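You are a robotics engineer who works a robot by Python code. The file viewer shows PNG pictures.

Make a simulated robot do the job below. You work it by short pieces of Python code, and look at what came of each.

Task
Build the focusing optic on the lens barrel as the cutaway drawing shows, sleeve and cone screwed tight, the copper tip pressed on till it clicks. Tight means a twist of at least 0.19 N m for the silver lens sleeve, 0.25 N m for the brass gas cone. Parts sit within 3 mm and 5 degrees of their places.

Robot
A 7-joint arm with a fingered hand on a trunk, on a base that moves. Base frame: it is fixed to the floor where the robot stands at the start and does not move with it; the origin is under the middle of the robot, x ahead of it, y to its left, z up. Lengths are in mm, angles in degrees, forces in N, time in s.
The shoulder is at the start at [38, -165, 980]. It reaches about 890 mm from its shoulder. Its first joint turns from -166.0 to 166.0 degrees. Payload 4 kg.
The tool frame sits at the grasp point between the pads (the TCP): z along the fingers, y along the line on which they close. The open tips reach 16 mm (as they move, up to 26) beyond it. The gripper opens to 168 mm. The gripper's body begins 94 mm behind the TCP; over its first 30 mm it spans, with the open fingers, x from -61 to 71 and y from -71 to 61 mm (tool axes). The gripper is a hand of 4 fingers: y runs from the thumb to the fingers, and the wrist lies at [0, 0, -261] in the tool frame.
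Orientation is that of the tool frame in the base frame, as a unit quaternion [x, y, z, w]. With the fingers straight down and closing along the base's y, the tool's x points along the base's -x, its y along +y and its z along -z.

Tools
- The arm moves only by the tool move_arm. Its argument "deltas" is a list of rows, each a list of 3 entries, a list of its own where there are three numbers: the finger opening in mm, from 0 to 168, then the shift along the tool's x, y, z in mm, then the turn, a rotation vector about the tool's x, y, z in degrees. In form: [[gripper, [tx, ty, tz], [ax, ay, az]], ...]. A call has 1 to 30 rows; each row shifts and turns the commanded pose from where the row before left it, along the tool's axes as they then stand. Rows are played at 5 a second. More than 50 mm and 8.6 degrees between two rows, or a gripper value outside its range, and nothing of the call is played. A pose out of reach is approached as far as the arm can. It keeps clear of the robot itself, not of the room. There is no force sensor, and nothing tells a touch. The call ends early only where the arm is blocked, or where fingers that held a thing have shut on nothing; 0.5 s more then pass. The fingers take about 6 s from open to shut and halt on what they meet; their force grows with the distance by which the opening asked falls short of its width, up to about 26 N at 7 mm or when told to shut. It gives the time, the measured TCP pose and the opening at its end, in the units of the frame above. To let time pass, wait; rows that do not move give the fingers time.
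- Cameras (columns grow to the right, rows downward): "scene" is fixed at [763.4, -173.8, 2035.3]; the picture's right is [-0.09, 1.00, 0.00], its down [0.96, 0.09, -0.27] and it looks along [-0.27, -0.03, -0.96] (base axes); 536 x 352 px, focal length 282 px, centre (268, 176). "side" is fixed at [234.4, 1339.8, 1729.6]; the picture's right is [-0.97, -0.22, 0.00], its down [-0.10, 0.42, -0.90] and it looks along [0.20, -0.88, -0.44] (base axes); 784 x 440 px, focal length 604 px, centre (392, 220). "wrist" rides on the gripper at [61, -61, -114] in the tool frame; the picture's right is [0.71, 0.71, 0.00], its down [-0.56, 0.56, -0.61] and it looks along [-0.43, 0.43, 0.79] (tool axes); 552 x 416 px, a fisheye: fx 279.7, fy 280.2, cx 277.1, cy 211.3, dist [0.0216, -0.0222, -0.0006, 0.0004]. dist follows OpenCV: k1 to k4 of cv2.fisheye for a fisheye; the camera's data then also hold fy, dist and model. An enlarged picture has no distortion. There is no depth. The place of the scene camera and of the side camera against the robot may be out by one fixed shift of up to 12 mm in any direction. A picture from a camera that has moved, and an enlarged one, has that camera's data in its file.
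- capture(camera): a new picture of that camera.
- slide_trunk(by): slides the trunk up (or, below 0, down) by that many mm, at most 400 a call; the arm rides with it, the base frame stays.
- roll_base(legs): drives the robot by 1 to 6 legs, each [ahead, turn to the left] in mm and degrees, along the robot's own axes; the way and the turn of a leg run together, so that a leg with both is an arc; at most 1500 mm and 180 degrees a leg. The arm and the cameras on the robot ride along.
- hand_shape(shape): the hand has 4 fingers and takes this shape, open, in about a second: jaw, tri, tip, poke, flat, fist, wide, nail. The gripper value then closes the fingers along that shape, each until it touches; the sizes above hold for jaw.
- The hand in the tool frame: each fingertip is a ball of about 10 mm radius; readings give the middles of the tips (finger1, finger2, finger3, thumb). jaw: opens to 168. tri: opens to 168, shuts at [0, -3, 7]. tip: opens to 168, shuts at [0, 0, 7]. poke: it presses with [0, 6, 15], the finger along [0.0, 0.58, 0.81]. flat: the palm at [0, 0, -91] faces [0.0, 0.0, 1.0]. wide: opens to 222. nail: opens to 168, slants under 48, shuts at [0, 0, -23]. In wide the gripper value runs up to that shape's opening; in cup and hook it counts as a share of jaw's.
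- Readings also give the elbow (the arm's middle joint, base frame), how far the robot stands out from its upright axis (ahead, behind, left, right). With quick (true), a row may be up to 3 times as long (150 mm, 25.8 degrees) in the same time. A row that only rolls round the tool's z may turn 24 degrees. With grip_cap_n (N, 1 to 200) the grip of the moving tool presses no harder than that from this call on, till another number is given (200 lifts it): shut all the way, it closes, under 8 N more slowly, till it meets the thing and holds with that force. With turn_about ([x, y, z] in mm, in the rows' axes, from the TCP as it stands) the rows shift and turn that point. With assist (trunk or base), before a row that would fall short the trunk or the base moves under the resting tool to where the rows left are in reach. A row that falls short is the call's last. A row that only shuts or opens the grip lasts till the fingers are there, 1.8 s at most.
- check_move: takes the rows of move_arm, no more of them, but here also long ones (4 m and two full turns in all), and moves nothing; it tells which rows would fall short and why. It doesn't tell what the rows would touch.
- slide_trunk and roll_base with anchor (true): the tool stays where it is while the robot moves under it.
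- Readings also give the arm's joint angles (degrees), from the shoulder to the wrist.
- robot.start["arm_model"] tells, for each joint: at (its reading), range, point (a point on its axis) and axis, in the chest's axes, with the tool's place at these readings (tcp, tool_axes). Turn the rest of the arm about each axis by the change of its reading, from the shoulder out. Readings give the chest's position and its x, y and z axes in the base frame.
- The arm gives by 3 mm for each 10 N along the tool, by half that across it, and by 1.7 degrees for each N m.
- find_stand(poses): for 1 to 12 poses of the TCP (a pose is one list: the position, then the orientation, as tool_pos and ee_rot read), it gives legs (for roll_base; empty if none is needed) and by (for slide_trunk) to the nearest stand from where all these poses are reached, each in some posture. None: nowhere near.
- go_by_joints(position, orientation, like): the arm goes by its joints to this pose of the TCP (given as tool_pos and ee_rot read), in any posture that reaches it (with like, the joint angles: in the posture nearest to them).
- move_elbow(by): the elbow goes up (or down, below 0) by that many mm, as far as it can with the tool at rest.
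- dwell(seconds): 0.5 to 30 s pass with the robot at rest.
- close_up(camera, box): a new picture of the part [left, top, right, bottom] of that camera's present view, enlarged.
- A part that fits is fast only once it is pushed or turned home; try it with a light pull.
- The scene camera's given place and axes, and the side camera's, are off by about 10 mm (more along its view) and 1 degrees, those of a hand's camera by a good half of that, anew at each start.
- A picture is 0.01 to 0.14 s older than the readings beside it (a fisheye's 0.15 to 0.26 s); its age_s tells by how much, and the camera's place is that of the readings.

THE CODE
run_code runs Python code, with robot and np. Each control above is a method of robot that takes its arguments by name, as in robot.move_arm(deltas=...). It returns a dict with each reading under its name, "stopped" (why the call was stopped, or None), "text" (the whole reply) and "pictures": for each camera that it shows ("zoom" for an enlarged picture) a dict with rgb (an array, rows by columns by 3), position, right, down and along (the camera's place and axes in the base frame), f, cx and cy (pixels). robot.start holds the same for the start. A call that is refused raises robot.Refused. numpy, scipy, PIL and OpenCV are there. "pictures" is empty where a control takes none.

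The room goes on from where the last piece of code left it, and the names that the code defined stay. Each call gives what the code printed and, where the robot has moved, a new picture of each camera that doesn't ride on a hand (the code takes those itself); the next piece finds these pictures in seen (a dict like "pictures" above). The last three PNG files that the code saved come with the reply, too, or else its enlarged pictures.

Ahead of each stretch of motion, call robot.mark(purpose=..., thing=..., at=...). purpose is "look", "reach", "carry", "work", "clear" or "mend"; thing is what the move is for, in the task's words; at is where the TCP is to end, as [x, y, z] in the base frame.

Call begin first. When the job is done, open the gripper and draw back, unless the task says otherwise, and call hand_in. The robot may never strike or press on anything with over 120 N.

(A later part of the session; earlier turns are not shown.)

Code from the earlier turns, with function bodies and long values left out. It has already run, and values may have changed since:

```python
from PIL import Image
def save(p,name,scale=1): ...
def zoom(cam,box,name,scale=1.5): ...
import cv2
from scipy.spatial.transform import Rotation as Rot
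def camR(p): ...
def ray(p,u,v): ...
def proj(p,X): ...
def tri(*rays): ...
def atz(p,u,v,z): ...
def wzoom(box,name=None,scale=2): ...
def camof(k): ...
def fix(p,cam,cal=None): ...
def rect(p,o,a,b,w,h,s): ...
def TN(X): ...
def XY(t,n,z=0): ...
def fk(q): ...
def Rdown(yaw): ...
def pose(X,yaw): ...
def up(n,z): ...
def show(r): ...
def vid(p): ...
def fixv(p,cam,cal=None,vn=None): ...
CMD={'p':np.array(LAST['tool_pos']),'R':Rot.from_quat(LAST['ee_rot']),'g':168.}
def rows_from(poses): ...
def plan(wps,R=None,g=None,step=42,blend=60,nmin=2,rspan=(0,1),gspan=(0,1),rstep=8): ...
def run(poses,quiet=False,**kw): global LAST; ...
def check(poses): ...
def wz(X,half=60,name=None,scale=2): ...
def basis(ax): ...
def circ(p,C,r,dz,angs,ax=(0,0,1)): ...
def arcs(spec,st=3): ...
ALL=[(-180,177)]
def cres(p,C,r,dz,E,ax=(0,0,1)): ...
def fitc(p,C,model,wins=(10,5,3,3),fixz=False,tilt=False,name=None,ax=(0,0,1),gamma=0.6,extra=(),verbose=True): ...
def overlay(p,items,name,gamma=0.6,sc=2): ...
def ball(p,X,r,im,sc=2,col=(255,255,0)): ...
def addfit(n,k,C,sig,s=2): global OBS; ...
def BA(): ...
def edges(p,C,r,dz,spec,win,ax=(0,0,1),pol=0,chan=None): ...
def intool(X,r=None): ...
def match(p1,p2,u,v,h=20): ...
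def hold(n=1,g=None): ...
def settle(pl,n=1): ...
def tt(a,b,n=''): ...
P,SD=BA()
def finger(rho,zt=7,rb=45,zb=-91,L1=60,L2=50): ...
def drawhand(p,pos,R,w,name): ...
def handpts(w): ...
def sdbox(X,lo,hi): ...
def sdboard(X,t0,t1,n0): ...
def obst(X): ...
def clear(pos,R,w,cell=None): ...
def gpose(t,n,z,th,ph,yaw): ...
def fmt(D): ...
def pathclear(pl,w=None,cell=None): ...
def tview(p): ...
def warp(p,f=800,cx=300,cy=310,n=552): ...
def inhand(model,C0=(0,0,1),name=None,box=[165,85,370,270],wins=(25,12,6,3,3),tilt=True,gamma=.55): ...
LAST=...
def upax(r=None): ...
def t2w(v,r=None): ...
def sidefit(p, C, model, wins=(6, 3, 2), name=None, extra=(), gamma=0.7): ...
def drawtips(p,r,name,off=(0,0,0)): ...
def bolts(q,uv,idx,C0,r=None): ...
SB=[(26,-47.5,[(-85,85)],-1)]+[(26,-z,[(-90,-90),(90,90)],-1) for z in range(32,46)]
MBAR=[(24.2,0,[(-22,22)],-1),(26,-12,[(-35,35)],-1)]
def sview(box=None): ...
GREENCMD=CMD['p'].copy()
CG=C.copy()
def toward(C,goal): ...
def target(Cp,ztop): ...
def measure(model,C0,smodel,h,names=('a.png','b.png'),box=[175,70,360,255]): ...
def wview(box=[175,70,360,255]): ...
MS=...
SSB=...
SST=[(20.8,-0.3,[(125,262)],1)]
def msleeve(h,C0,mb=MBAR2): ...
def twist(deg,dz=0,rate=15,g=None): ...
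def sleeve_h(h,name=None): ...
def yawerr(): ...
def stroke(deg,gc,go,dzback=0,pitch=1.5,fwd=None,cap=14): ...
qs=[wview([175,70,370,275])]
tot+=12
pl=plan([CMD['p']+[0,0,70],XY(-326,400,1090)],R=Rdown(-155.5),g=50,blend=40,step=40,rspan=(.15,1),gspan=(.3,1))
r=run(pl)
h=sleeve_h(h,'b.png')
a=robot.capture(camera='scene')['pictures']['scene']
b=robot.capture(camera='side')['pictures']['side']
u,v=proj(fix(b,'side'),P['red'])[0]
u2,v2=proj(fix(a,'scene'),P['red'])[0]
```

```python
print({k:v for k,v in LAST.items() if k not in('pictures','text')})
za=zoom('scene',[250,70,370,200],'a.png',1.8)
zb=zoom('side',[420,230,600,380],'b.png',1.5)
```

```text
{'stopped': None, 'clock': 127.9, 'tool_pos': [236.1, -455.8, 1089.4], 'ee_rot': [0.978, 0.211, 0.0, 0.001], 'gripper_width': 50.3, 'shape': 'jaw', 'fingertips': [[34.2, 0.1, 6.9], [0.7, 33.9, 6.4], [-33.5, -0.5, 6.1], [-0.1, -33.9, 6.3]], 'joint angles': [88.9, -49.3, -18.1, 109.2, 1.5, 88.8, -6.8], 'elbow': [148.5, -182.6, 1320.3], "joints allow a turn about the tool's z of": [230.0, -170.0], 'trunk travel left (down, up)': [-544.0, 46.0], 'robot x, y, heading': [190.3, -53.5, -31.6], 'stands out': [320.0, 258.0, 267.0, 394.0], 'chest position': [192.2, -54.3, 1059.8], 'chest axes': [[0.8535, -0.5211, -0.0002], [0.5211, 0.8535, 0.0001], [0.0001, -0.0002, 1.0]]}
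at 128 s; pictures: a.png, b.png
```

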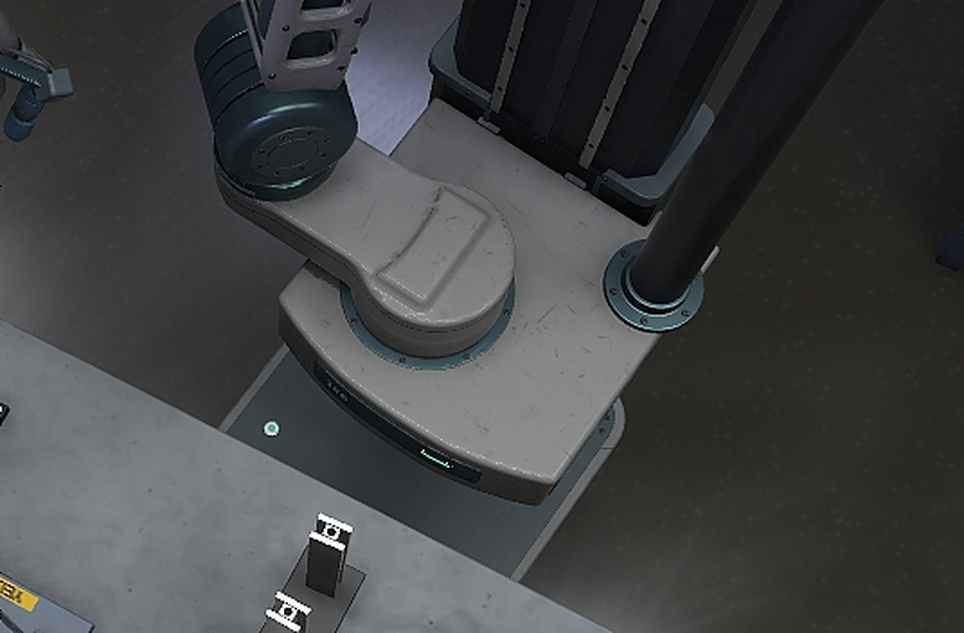

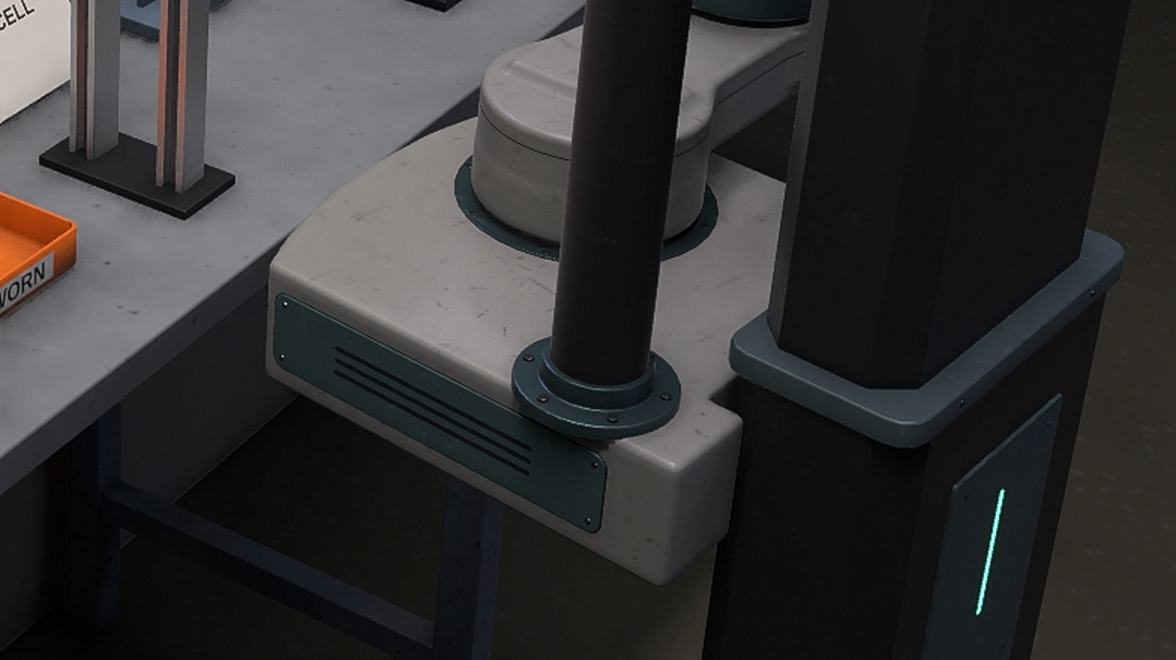

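```python
fa,fb=fix(za,'scene'),fix(zb,'side')
def body(X,b=np.array([190.3,-53.5]),h=-31.5):
    c,s=np.cos(np.radians(h)),np.sin(np.radians(h)); d=np.array(X)[:2]-b; return np.array([c*d[0]+s*d[1],-s*d[0]+c*d[1]])
```

```text
at 128 s; pictures: none, as the robot has not moved
```

```python
X1,e=tri(ray(fa,553/1.8,481/1.8),ray(fb,272/1.5,268/1.5)); print('front-left top',X1,e,body(X1))
X2,e=tri(ray(fa,720/1.8,250/1.8),ray(fb,672/1.5,470/1.5)); print('back-left top',X2,e,body(X2))
for uv in [(280,295),(430,99),(400,418)]:
    X=atz(fa,uv[0]/1.8,uv[1]/1.8,X1[2]); print(uv,body(X),np.linalg.norm(body(X)))
def Rz(a): c,s=np.cos(np.radians(a)),np.sin(np.radians(a)); return np.array([[c,-s],[s,c]])
def drive(legs,b=(190.3,-53.5),h=-31.5,n=30):
    b=np.array(b,float); out=[(b.copy(),h)]
    for d,t in legs:
        for i in range(n):
            h+=t/n/2; b=b+Rz(h)@[d/n,0]; h+=t/n/2; out.append((b.copy(),h))
    return out
CH=[body(X1),body(X2),body(atz(fa,280/1.8,295/1.8,X1[2])),body(atz(fa,430/1.8,99/1.8,X1[2])),body(atz(fa,400/1.8,418/1.8,X1[2])),np.array([-258,-120]),np.array([-258,120])]
hb=body(CMD['p'])
def rep(tr,hb):
    print('max N of chest pts',[round(max(TN(np.r_[b+Rz(h)@c,0])[1] for b,h in tr)) for c in CH])
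    for b,h in tr[::6]: print(TN(np.r_[b,0]).round(),round(h,1),'hand',TN(np.r_[b+Rz(h)@hb,0]).round())
rep(drive([[0,87],[257,0]]),hb)
```

```text
front-left top [414.14  32.62 889.74] [0.9, 0.9] [145.86 190.38]
back-left top [183.31 176.27 891.14] [0.4, 0.4] [-126.02  192.26]
(280, 295) [ 143.64 -103.86] 177.25869229061018
(430, 99) [ -99.   -107.13] 145.86896168230132
(400, 418) [175.92  49.85] 182.84900442155674
max N of chest pts [367, 98, 374, 331, 377, 314, 78]
[ 27. 196.   0.] -31.5 hand [-326.  400.    0.]
[ 27. 196.   0.] -14.1 hand [-249.  496.    0.]
[ 27. 196.   0.] 3.3 hand [-146.  565.    0.]
[ 27. 196.   0.] 20.7 hand [-28. 600.   0.]
[ 27. 196.   0.] 38.1 hand [ 95. 598.   0.]
[ 27. 196.   0.] 55.5 hand [212. 559.   0.]
[ 77. 206.   0.] 55.5 hand [263. 569.   0.]
[128. 215.   0.] 55.5 hand [313. 578.   0.]
[178. 225.   0.] 55.5 hand [364. 588.   0.]
[229. 235.   0.] 55.5 hand [414. 598.   0.]
[279. 245.   0.] 55.5 hand [465. 608.   0.]
at 128 s; pictures: none, as the robot has not moved
```

```python
robot.mark(purpose='reach',thing='red window ring',at=[973.1,67.7,839.0])
def sync(r):
    global LAST
    LAST=r; show(r); CMD['p']=np.array(r['tool_pos'],float); CMD['R']=Rot.from_quat(r['ee_rot'])
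PRE=dict(CMD); PRER=dict(LAST)
r=robot.roll_base(legs=[[0,87],[250,0]]); print(r['text']); sync(r)
print(TN(CMD['p']),TN(np.r_[r['robot x, y, heading'][:2],0]))
```

```text
clock: 133.3
tool_pos: [736.7, 179.3, 1090.2]
ee_rot: [0.562, 0.827, 0.0, 0.0]
gripper_width: 50.3
shape: jaw
fingertips: [[34.2, 0.1, 6.9], [0.7, 33.9, 6.4], [-33.5, -0.5, 6.1], [-0.1, -33.9, 6.3]]
joint angles: [88.9, -49.4, -18.0, 109.0, 2.2, 88.9, -7.4]
elbow: [460.5, 100.9, 1318.6]
trunk travel left (down, up): [-544.0, 46.0]
robot x, y, heading: [331.8, 155.0, 55.8]
stands out: [322.0, 257.0, 267.0, 394.0]
chest position: [332.4, 154.1, 1059.6]
chest axes: [[0.5608, 0.828, -0.0016], [-0.828, 0.5608, 0.0001], [0.0009, 0.0013, 1.0]]
stopped None t 133.3 pos [736.7, 179.3, 1090.2] rot [0.562, 0.827, 0.0, 0.0] w 50.3
 q [88.9, -49.4, -18.0, 109.0, 2.2, 88.9, -7.4] tips [[34.2, 0.1, 6.9], [0.7, 33.9, 6.4], [-33.5, -0.5, 6.1], [-0.1, -33.9, 6.3]] base [331.8, 155.0, 55.8] chest [332.4, 154.1, 1059.6]
[ 458.5  603.9 1090.2] [274.6 242.3   0. ]
at 133 s; pictures: scene, side
```

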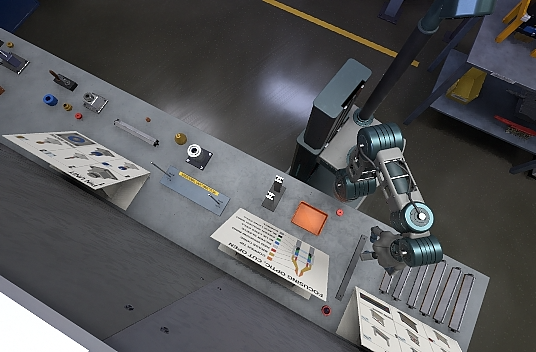

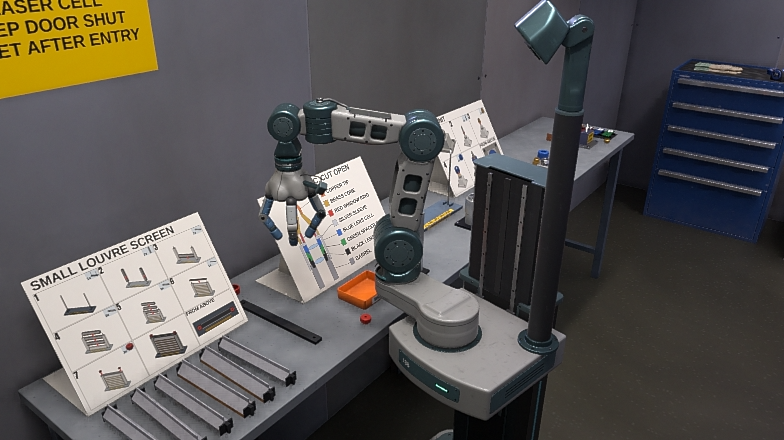

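```python
yaw=(CMD['R']*Rot.from_quat([0,1,0,0]).inv()).as_euler('zyx',degrees=True); print(yaw)
CMD['R']=Rdown(yaw[0]); CMD['p'][2]=1090
w=robot.capture(camera='wrist')['pictures']['wrist']; fw=fix(w,'wrist')
def draw(p,lines,name,sc=2,gamma=.8):
    im=(255*(p['rgb']/255.)**gamma).astype(np.uint8); im=cv2.resize(im,None,fx=sc,fy=sc,interpolation=cv2.INTER_CUBIC)
    for A,B in lines:
        A,B=np.array(A,float),np.array(B,float); n=max(2,int(np.linalg.norm(A-B)/8))
        for u,v in proj(p,A+np.outer(np.linspace(0,1,n),B-A))*sc-.5:
            if abs(u)<4000 and abs(v)<4000: cv2.circle(im,(int(u*16),int(v*16)),20,(0,255,255),-1,cv2.LINE_AA,4)
    Image.fromarray(im).save(name)
LN=[(XY(373,671,818),XY(373,821,1084)),(XY(519,729,818),XY(519,879,1084)),(XY(300,931,818),XY(600,931,818)),(P['red'],P['red'])]
draw(fw,LN,'a.png')
zb=zoom('side',[170,80,470,370],'b.png',1.5); draw(fix(zb,'side'),LN,'b.png',1.5)
za=zoom('scene',[280,130,470,345],'c.png',1.5); draw(fix(za,'scene'),LN,'c.png',2)
```

```text
[-68.4   0.   -0. ]
at 133 s; pictures: a.png, b.png, c.png
```

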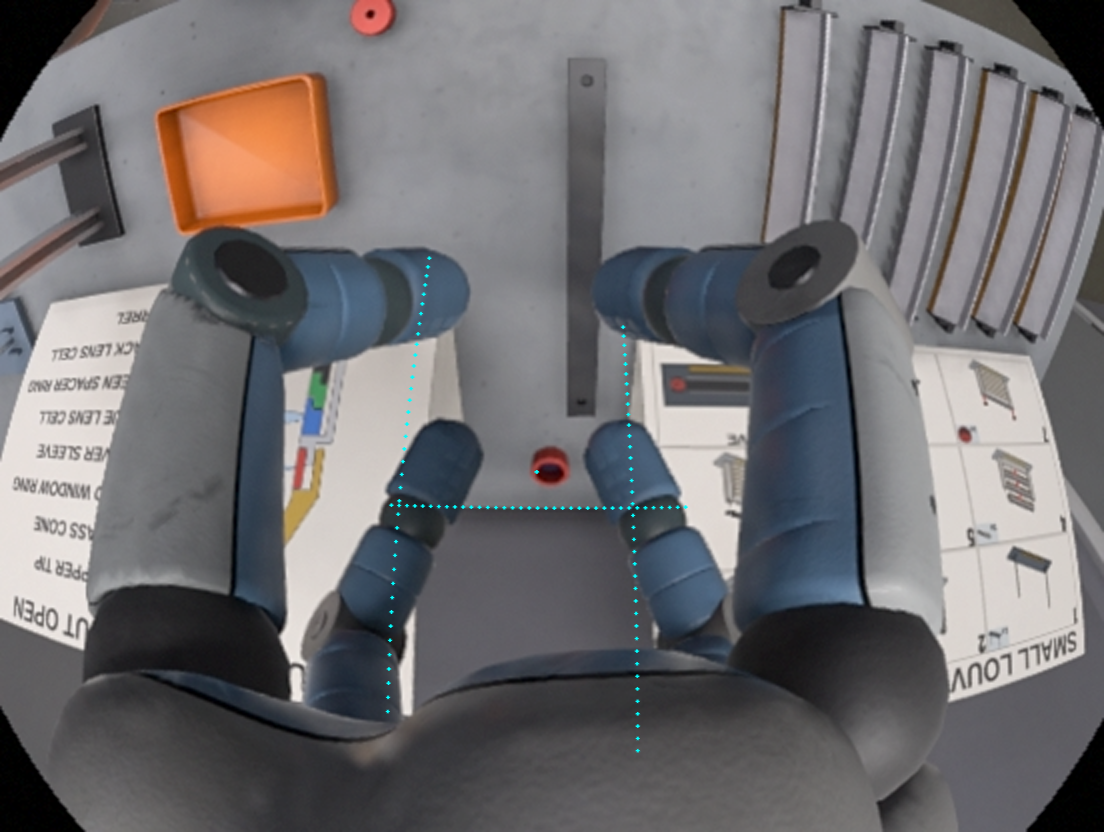

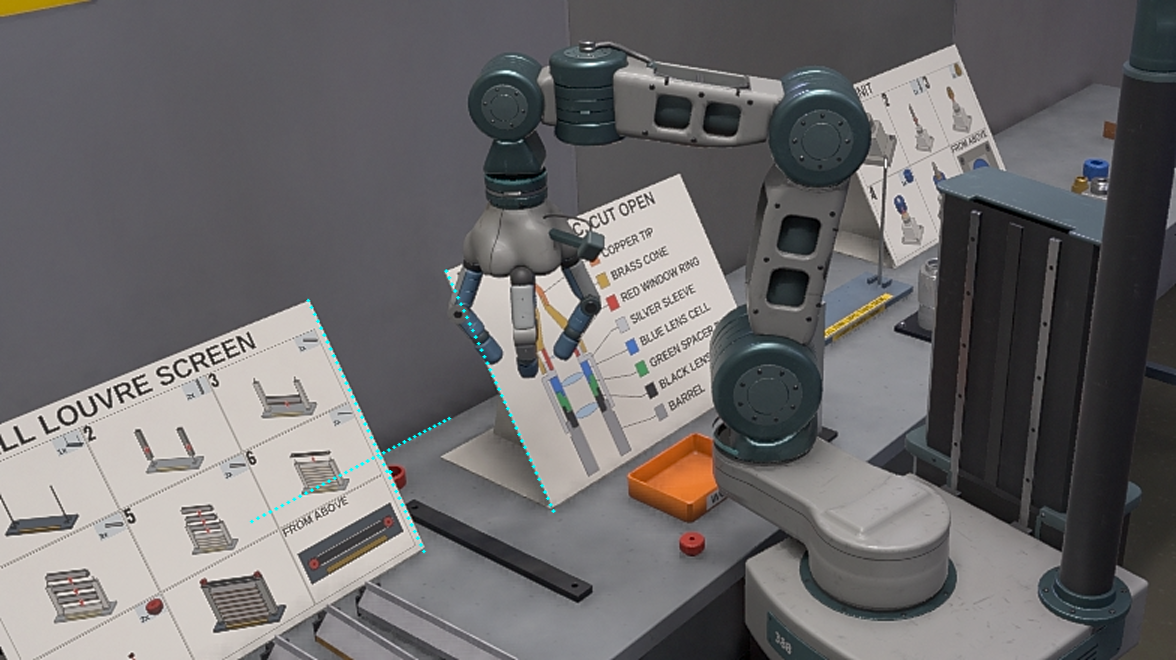

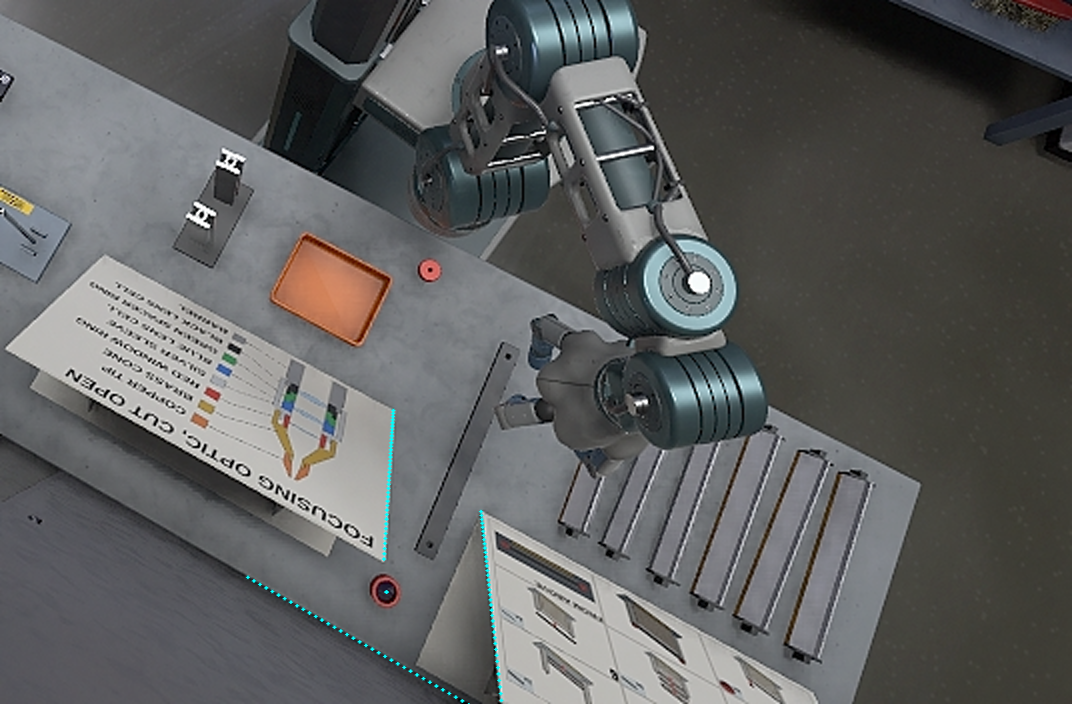

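```python
Rr=Rot.from_quat(LAST['ee_rot']); tips=np.array(LAST['tool_pos'])+Rr.apply(np.array(LAST['fingertips']))
def ballov(p,Cn,rad,name,sc=2,gamma=.6):
    im=(255*(p['rgb']/255.)**gamma).astype(np.uint8); im=cv2.resize(im,None,fx=sc,fy=sc,interpolation=cv2.INTER_CUBIC)
    for X in Cn:
        u,v=proj(p,X)[0]*sc-.5; rr=rad*p['f']/((X-p['position'])@p['along'])*sc
        cv2.circle(im,(int(u*16),int(v*16)),int(rr*16),(255,255,0),1,cv2.LINE_AA,4)
    Image.fromarray(im).save(name)
for cam,nm,h in [('side','a.png',50),('scene','b.png',35)]:
    f=fix(robot.capture(camera=cam)['pictures'][cam],cam); u,v=proj(f,CMD['p'])[0]
    z=fix(robot.close_up(camera=cam,box=[int(u-h*1.4),int(v-h),int(u+h*1.4),int(v+h*.8)])['pictures']['zoom'],cam); ballov(z,tips,9.5,nm,1.5)
w2=robot.capture(camera='wrist')['pictures']['wrist']; print({k:v for k,v in w2.items() if k!='rgb'})
z,_=wz(P['red'],30,'c.png'); print(proj(fix(z,'wrist'),P['red'])*2)
```

```text
{'position': array([ 659.6,  213. , 1203.7]), 'right': array([ 0.4 ,  0.92, -0.  ]), 'down': array([ 0.72, -0.31,  0.61]), 'along': array([ 0.56, -0.24, -0.79]), 'f': 279.7, 'cx': 277.1, 'cy': 211.3, 'fy': 280.2, 'dist': array([ 0.02, -0.02, -0.  ,  0.  ]), 'model': 'fisheye', 'age_s': 0.231}
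[[560.33 560.13]]
at 133 s; pictures: a.png, b.png, c.png
```

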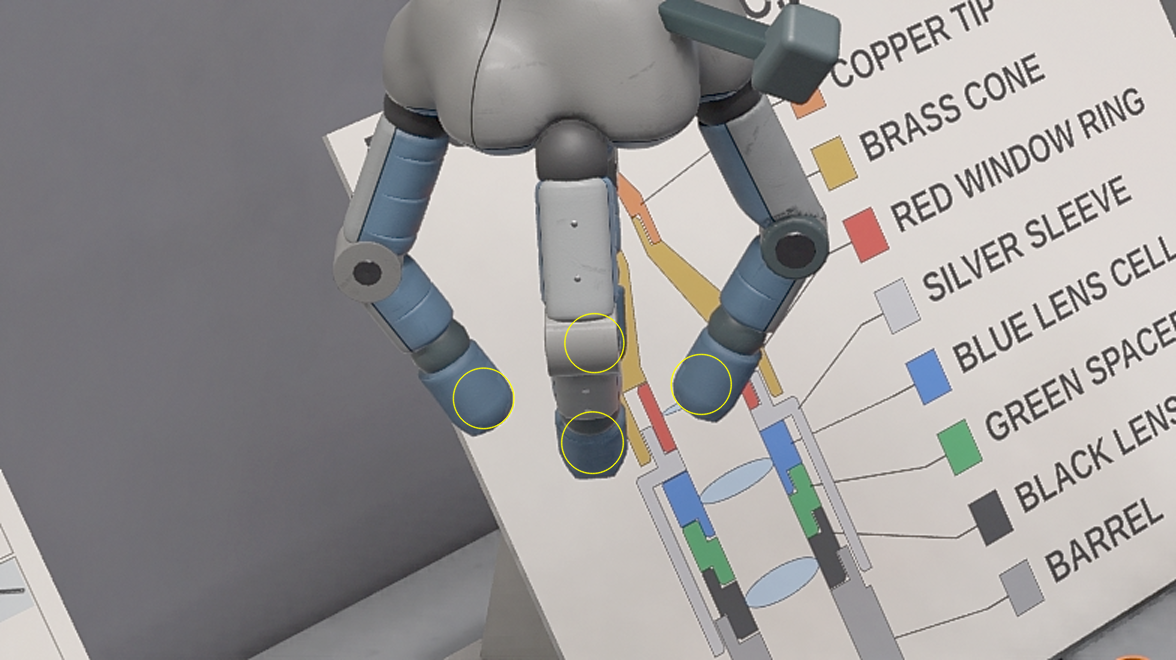

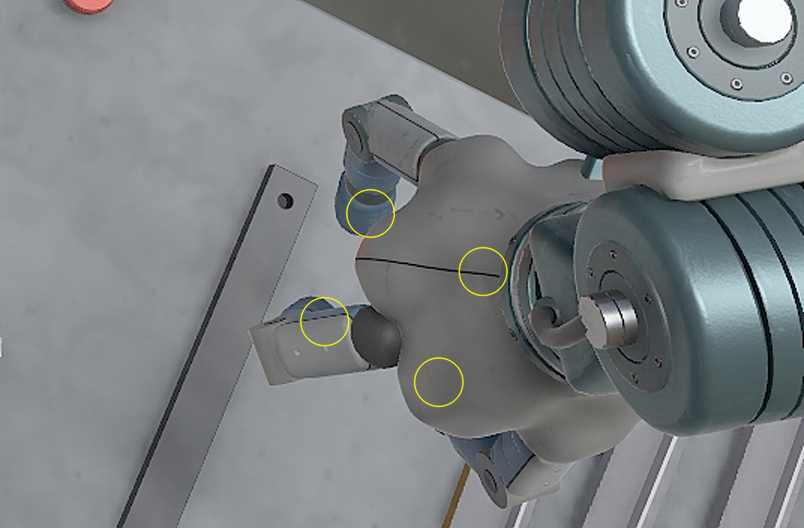

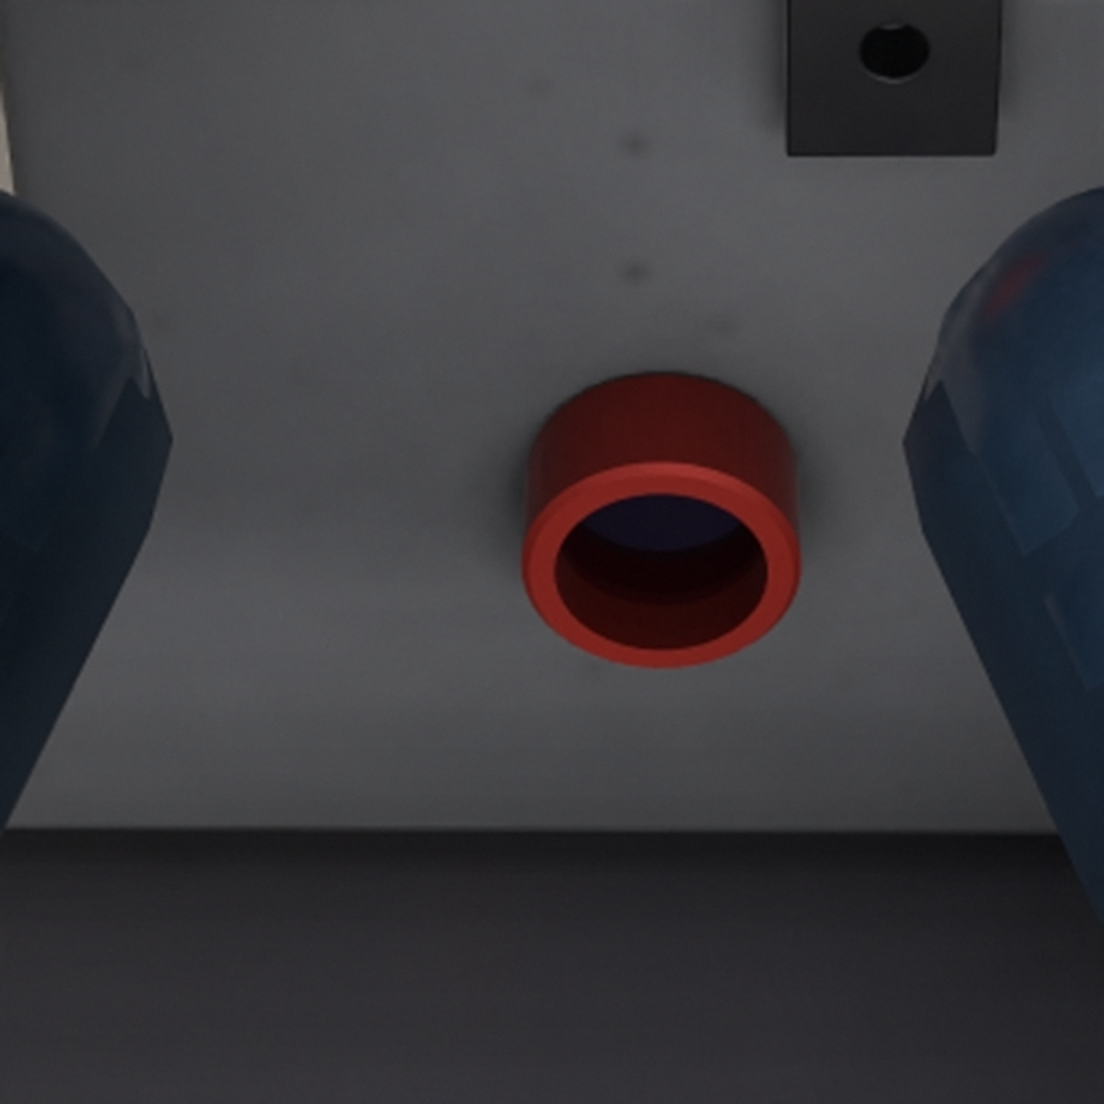

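```python
S=handpts(50); Xh=CMD['p']+CMD['R'].apply(S[:,:3])
def modov(p,Xh,S,name,sc=1.5,gamma=.6):
    im=(255*(p['rgb']/255.)**gamma).astype(np.uint8); im=cv2.resize(im,None,fx=sc,fy=sc,interpolation=cv2.INTER_CUBIC)
    for X,rad in zip(Xh,S[:,3]):
        u,v=proj(p,X)[0]*sc-.5; rr=max(1,rad*p['f']/((X-p['position'])@p['along'])*sc)
        cv2.circle(im,(int(u*16),int(v*16)),int(rr*16),(255,255,0),1,cv2.LINE_AA,4)
    Image.fromarray(im).save(name)
for cam,nm,h in [('side','a.png',85),('scene','b.png',45)]:
    f=fix(robot.capture(camera=cam)['pictures'][cam],cam); u,v=proj(f,CMD['p']+[0,0,150])[0]
    z=fix(robot.close_up(camera=cam,box=[int(u-h*1.4),int(v-h),int(u+h*1.4),int(v+h)])['pictures']['zoom'],cam); modov(z,Xh,S,nm,2)
```

```text
at 133 s; pictures: a.png, b.png
```

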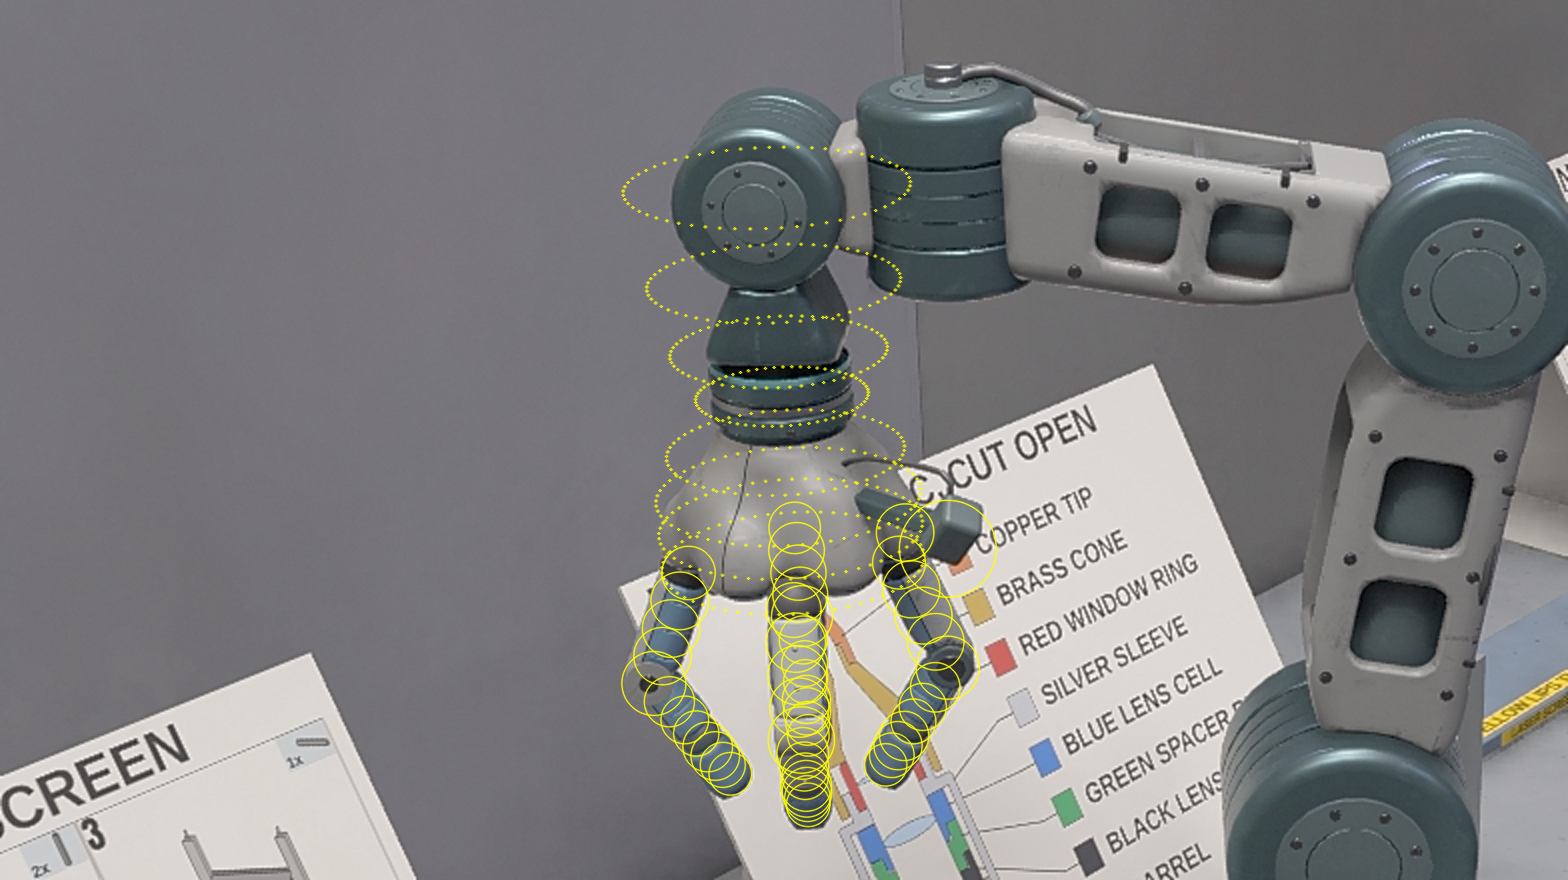

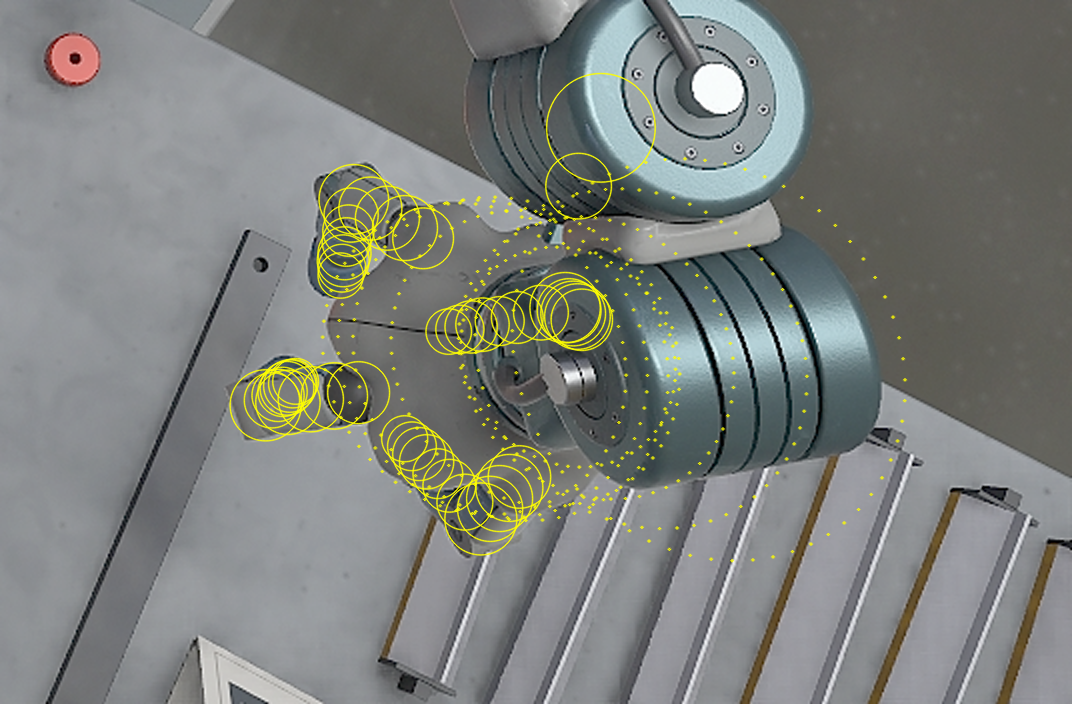

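```python
pl=settle(plan([XY(448,700,990)],R=Rdown(-68.5),g=48),1); pathclear(pl); check(pl)
run(pl)
w=robot.capture(camera='wrist')['pictures']['wrist']; fw=fix(w,'wrist'); draw(fw,LN,'a.png')
z,_=wz(P['red'],35); fz=fix(z,'wrist')
RCH=[1,-.5,-.5]
MR=[(13,0,ALL,1,RCH),(16.9,-1,[(100,260)],-1,RCH),(16.9,-17,[(-70,70)],-1,RCH)]
Cr,_=fitc(fz,P['red'],MR,wins=(40,20,10,5,3),name='b.png'); print(TN(Cr))
Cr,_=fitc(fz,np.r_[Cr[:2],836],MR,wins=(10,5,3),fixz=True); print(TN(Cr))
```

```text
{'table': 155.2, 'plate': 364.1, 'post2': 321.2, 'post1': 335.7, 'tray': 184.5, 'board': 35.5, 'louvre': 79.2, 'wall': 173.2, 'rod1': 522.6, 'rod2': 771.9}
7 every row is in reach
fingertips at the last pose, as now bent (base frame): [[808.0, 161.0, 984.0], [852.0, 141.0, 985.0], [833.0, 97.0, 985.0], [789.0, 117.0, 984.0]]
stopped None t 134.9 pos [819.0, 128.6, 990.8] rot [0.562, 0.827, 0.0, 0.0] w 47.9
 q [92.5, -41.0, 1.2, 109.9, -0.1, 68.9, -17.1] tips [[32.8, -0.6, 5.9], [0.1, 33.3, 6.5], [-32.5, 0.5, 7.0], [0.6, -33.5, 6.6]] base [331.7, 155.0, 55.8] chest [331.1, 153.6, 1060.5]
 err p [-1.65 -2.68  0.8 ] rot [0.  0.  0.1]
fit [973.94  65.23 835.75] tilt [0. 0.] [(120, -0.09, 0.09), (54, 0.04, 0.05), (47, 0.06, 0.06)]
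[448.6 866.9 835.7]
fit [973.72  65.32 836.  ] tilt [0. 0.] [(120, -0.11, 0.11), (54, 0.03, 0.04), (47, 0.03, 0.04)]
[448.6 866.7 836. ]
at 135 s; pictures: scene, side, a.png, b.png
```

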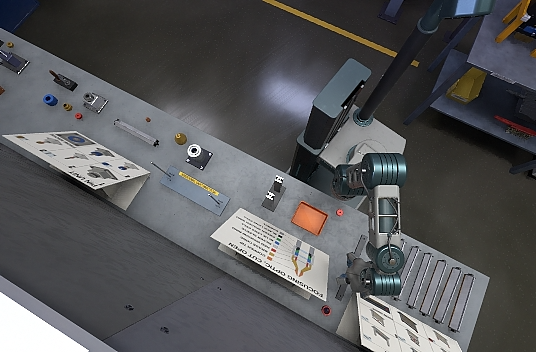

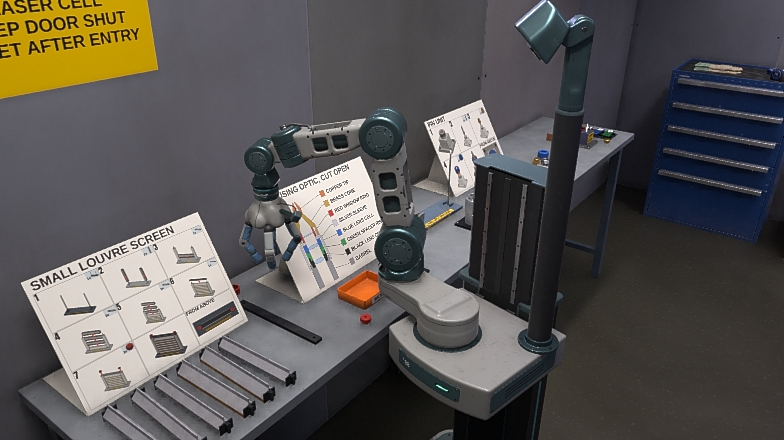

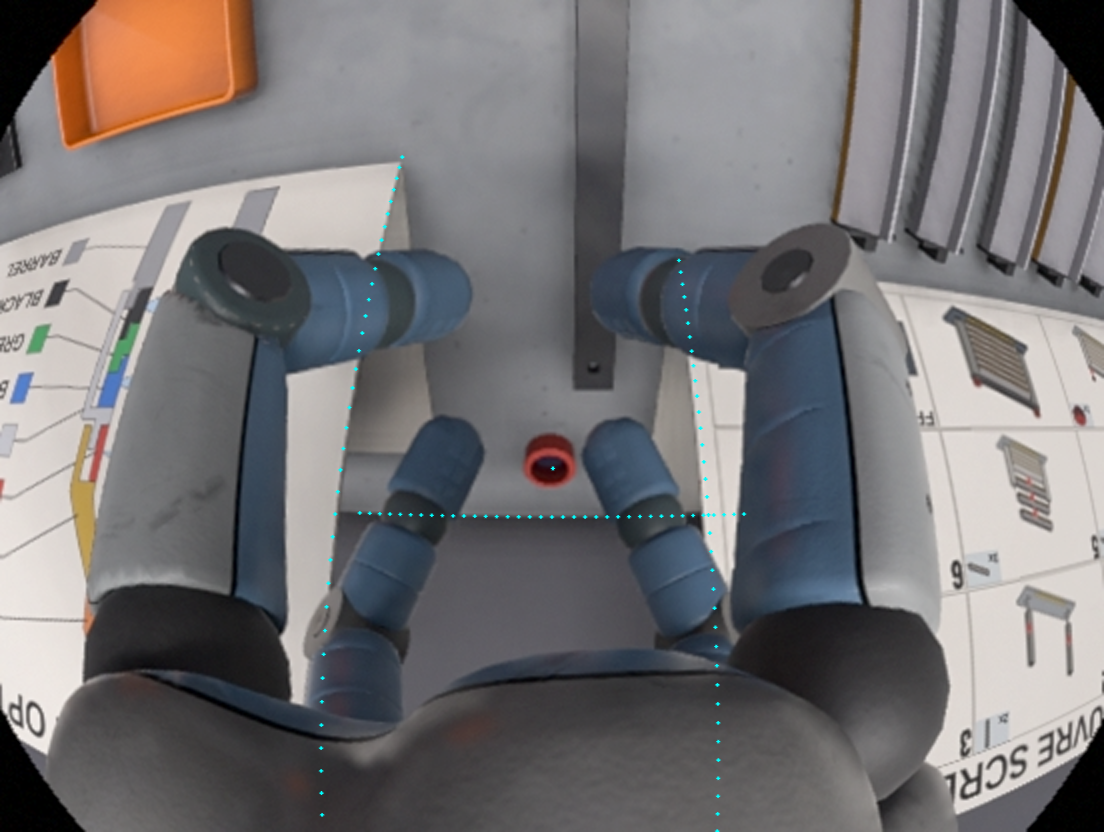

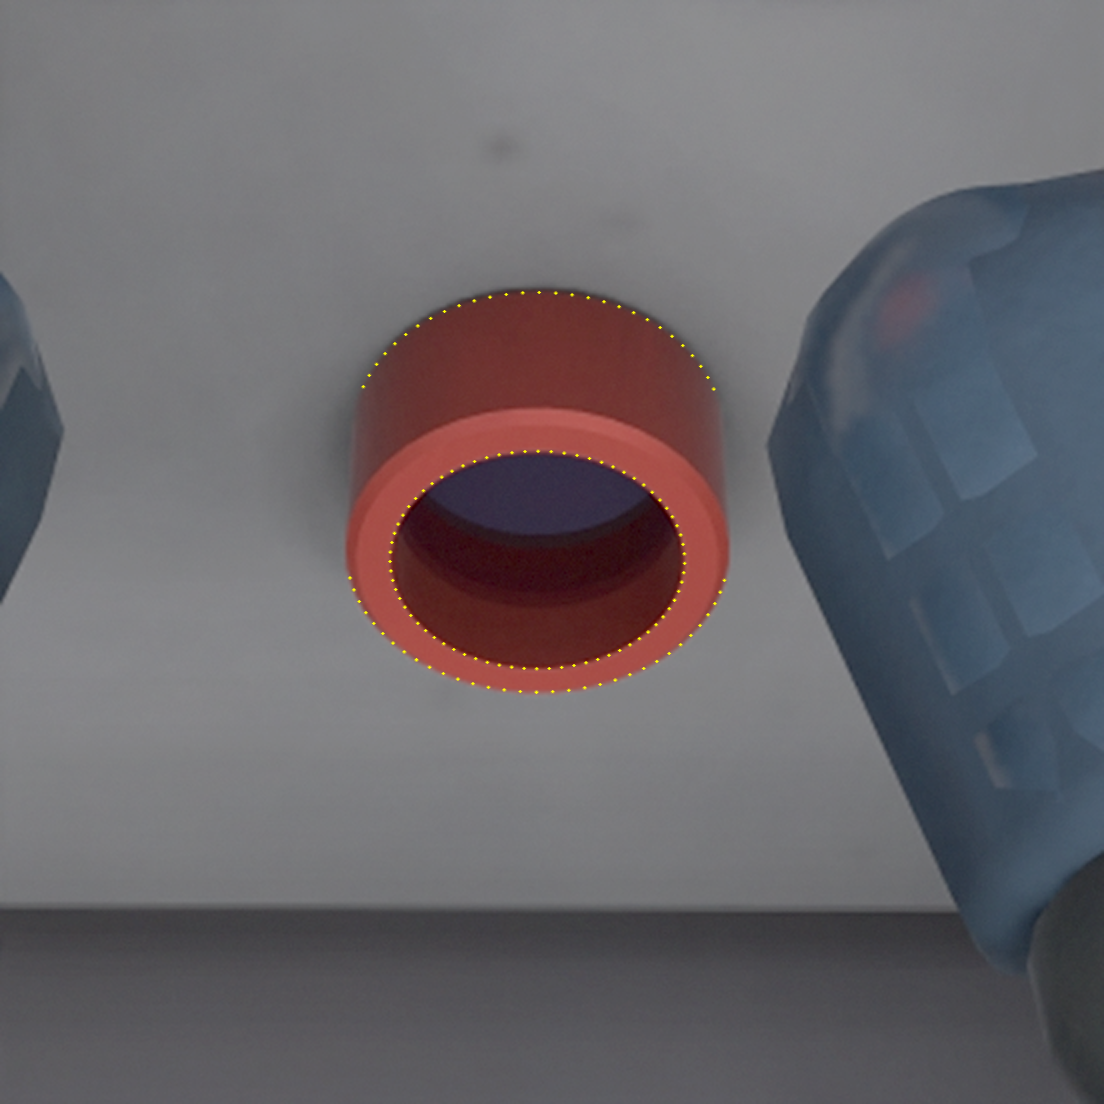

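```python
print('wall',TN(atz(fz,100/2,906/2,818)),TN(atz(fz,900/2,910/2,818)))
pl=settle(plan([XY(449,835,885),XY(450.5,862,862)],g=46,step=38),2); pathclear(pl); check(pl)
print(clear(XY(448.6,866.7,838.5),CMD['R'],46),clear(XY(448.6,866.7,838.5),CMD['R'],30))
run(pl)
C,ax,q=inhand(MR,(-3,3,25),name='a.png',box=[200,90,350,240]); print(C)
w=robot.capture(camera='wrist')['pictures']['wrist']; draw(fix(w,'wrist'),LN,'b.png')
zoom('scene',[295,255,385,345],'c.png',2)
```

```text
wall [404.4 930.4 818. ] [485.3 930.7 818. ]
{'table': 27.2, 'plate': 352.2, 'post2': 322.7, 'post1': 341.9, 'tray': 179.7, 'board': 16.6, 'louvre': 11.4, 'wall': 11.7, 'rod1': 521.2, 'rod2': 771.1}
10 every row is in reach
fingertips at the last pose, as now bent (base frame): [[958.0, 97.0, 857.0], [1001.0, 79.0, 857.0], [982.0, 36.0, 856.0], [939.0, 54.0, 856.0]]
{'table': 3.7000000000000455, 'plate': 365.83816052396674, 'post2': 382.03830888702475, 'post1': 424.40094789938223, 'tray': 212.02583040447269, 'board': 34.154592498466975, 'louvre': 18.469810612607603, 'wall': 7.004939786323234, 'rod1': 535.3114704191556, 'rod2': 781.5561348064147} {'table': 3.7000000000000455, 'plate': 371.15252118018356, 'post2': 387.62988101702575, 'post1': 425.60734550036494, 'tray': 217.22858568031413, 'board': 34.154592498466975, 'louvre': 18.469810612607603, 'wall': 7.377865683292953, 'rod1': 540.1516195858886, 'rod2': 786.186111947773}
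stopped None t 137.2 pos [970.7, 67.8, 860.4] rot [0.562, 0.827, 0.001, 0.001] w 46.7
 q [86.6, -24.5, 40.6, 79.6, 0.0, 59.7, -27.8] tips [[32.8, -0.6, 5.9], [0.1, 33.3, 6.5], [-32.7, 0.2, 5.8], [0.3, -31.7, 6.6]] base [331.8, 155.0, 55.8] chest [331.3, 153.6, 1060.5]
 err p [ 0.52 -1.09 -1.6 ] rot [ 0.03 -0.16  0.1 ]
fit [  0.25  -2.71 -24.88] tilt [-0.5 -0.6] [(120, -0.05, 0.05), (54, 0.06, 0.06), (42, 0.02, 0.03)]
[ 0.25  2.71 24.88]
at 137 s; pictures: scene, side, a.png, b.png, c.png
```

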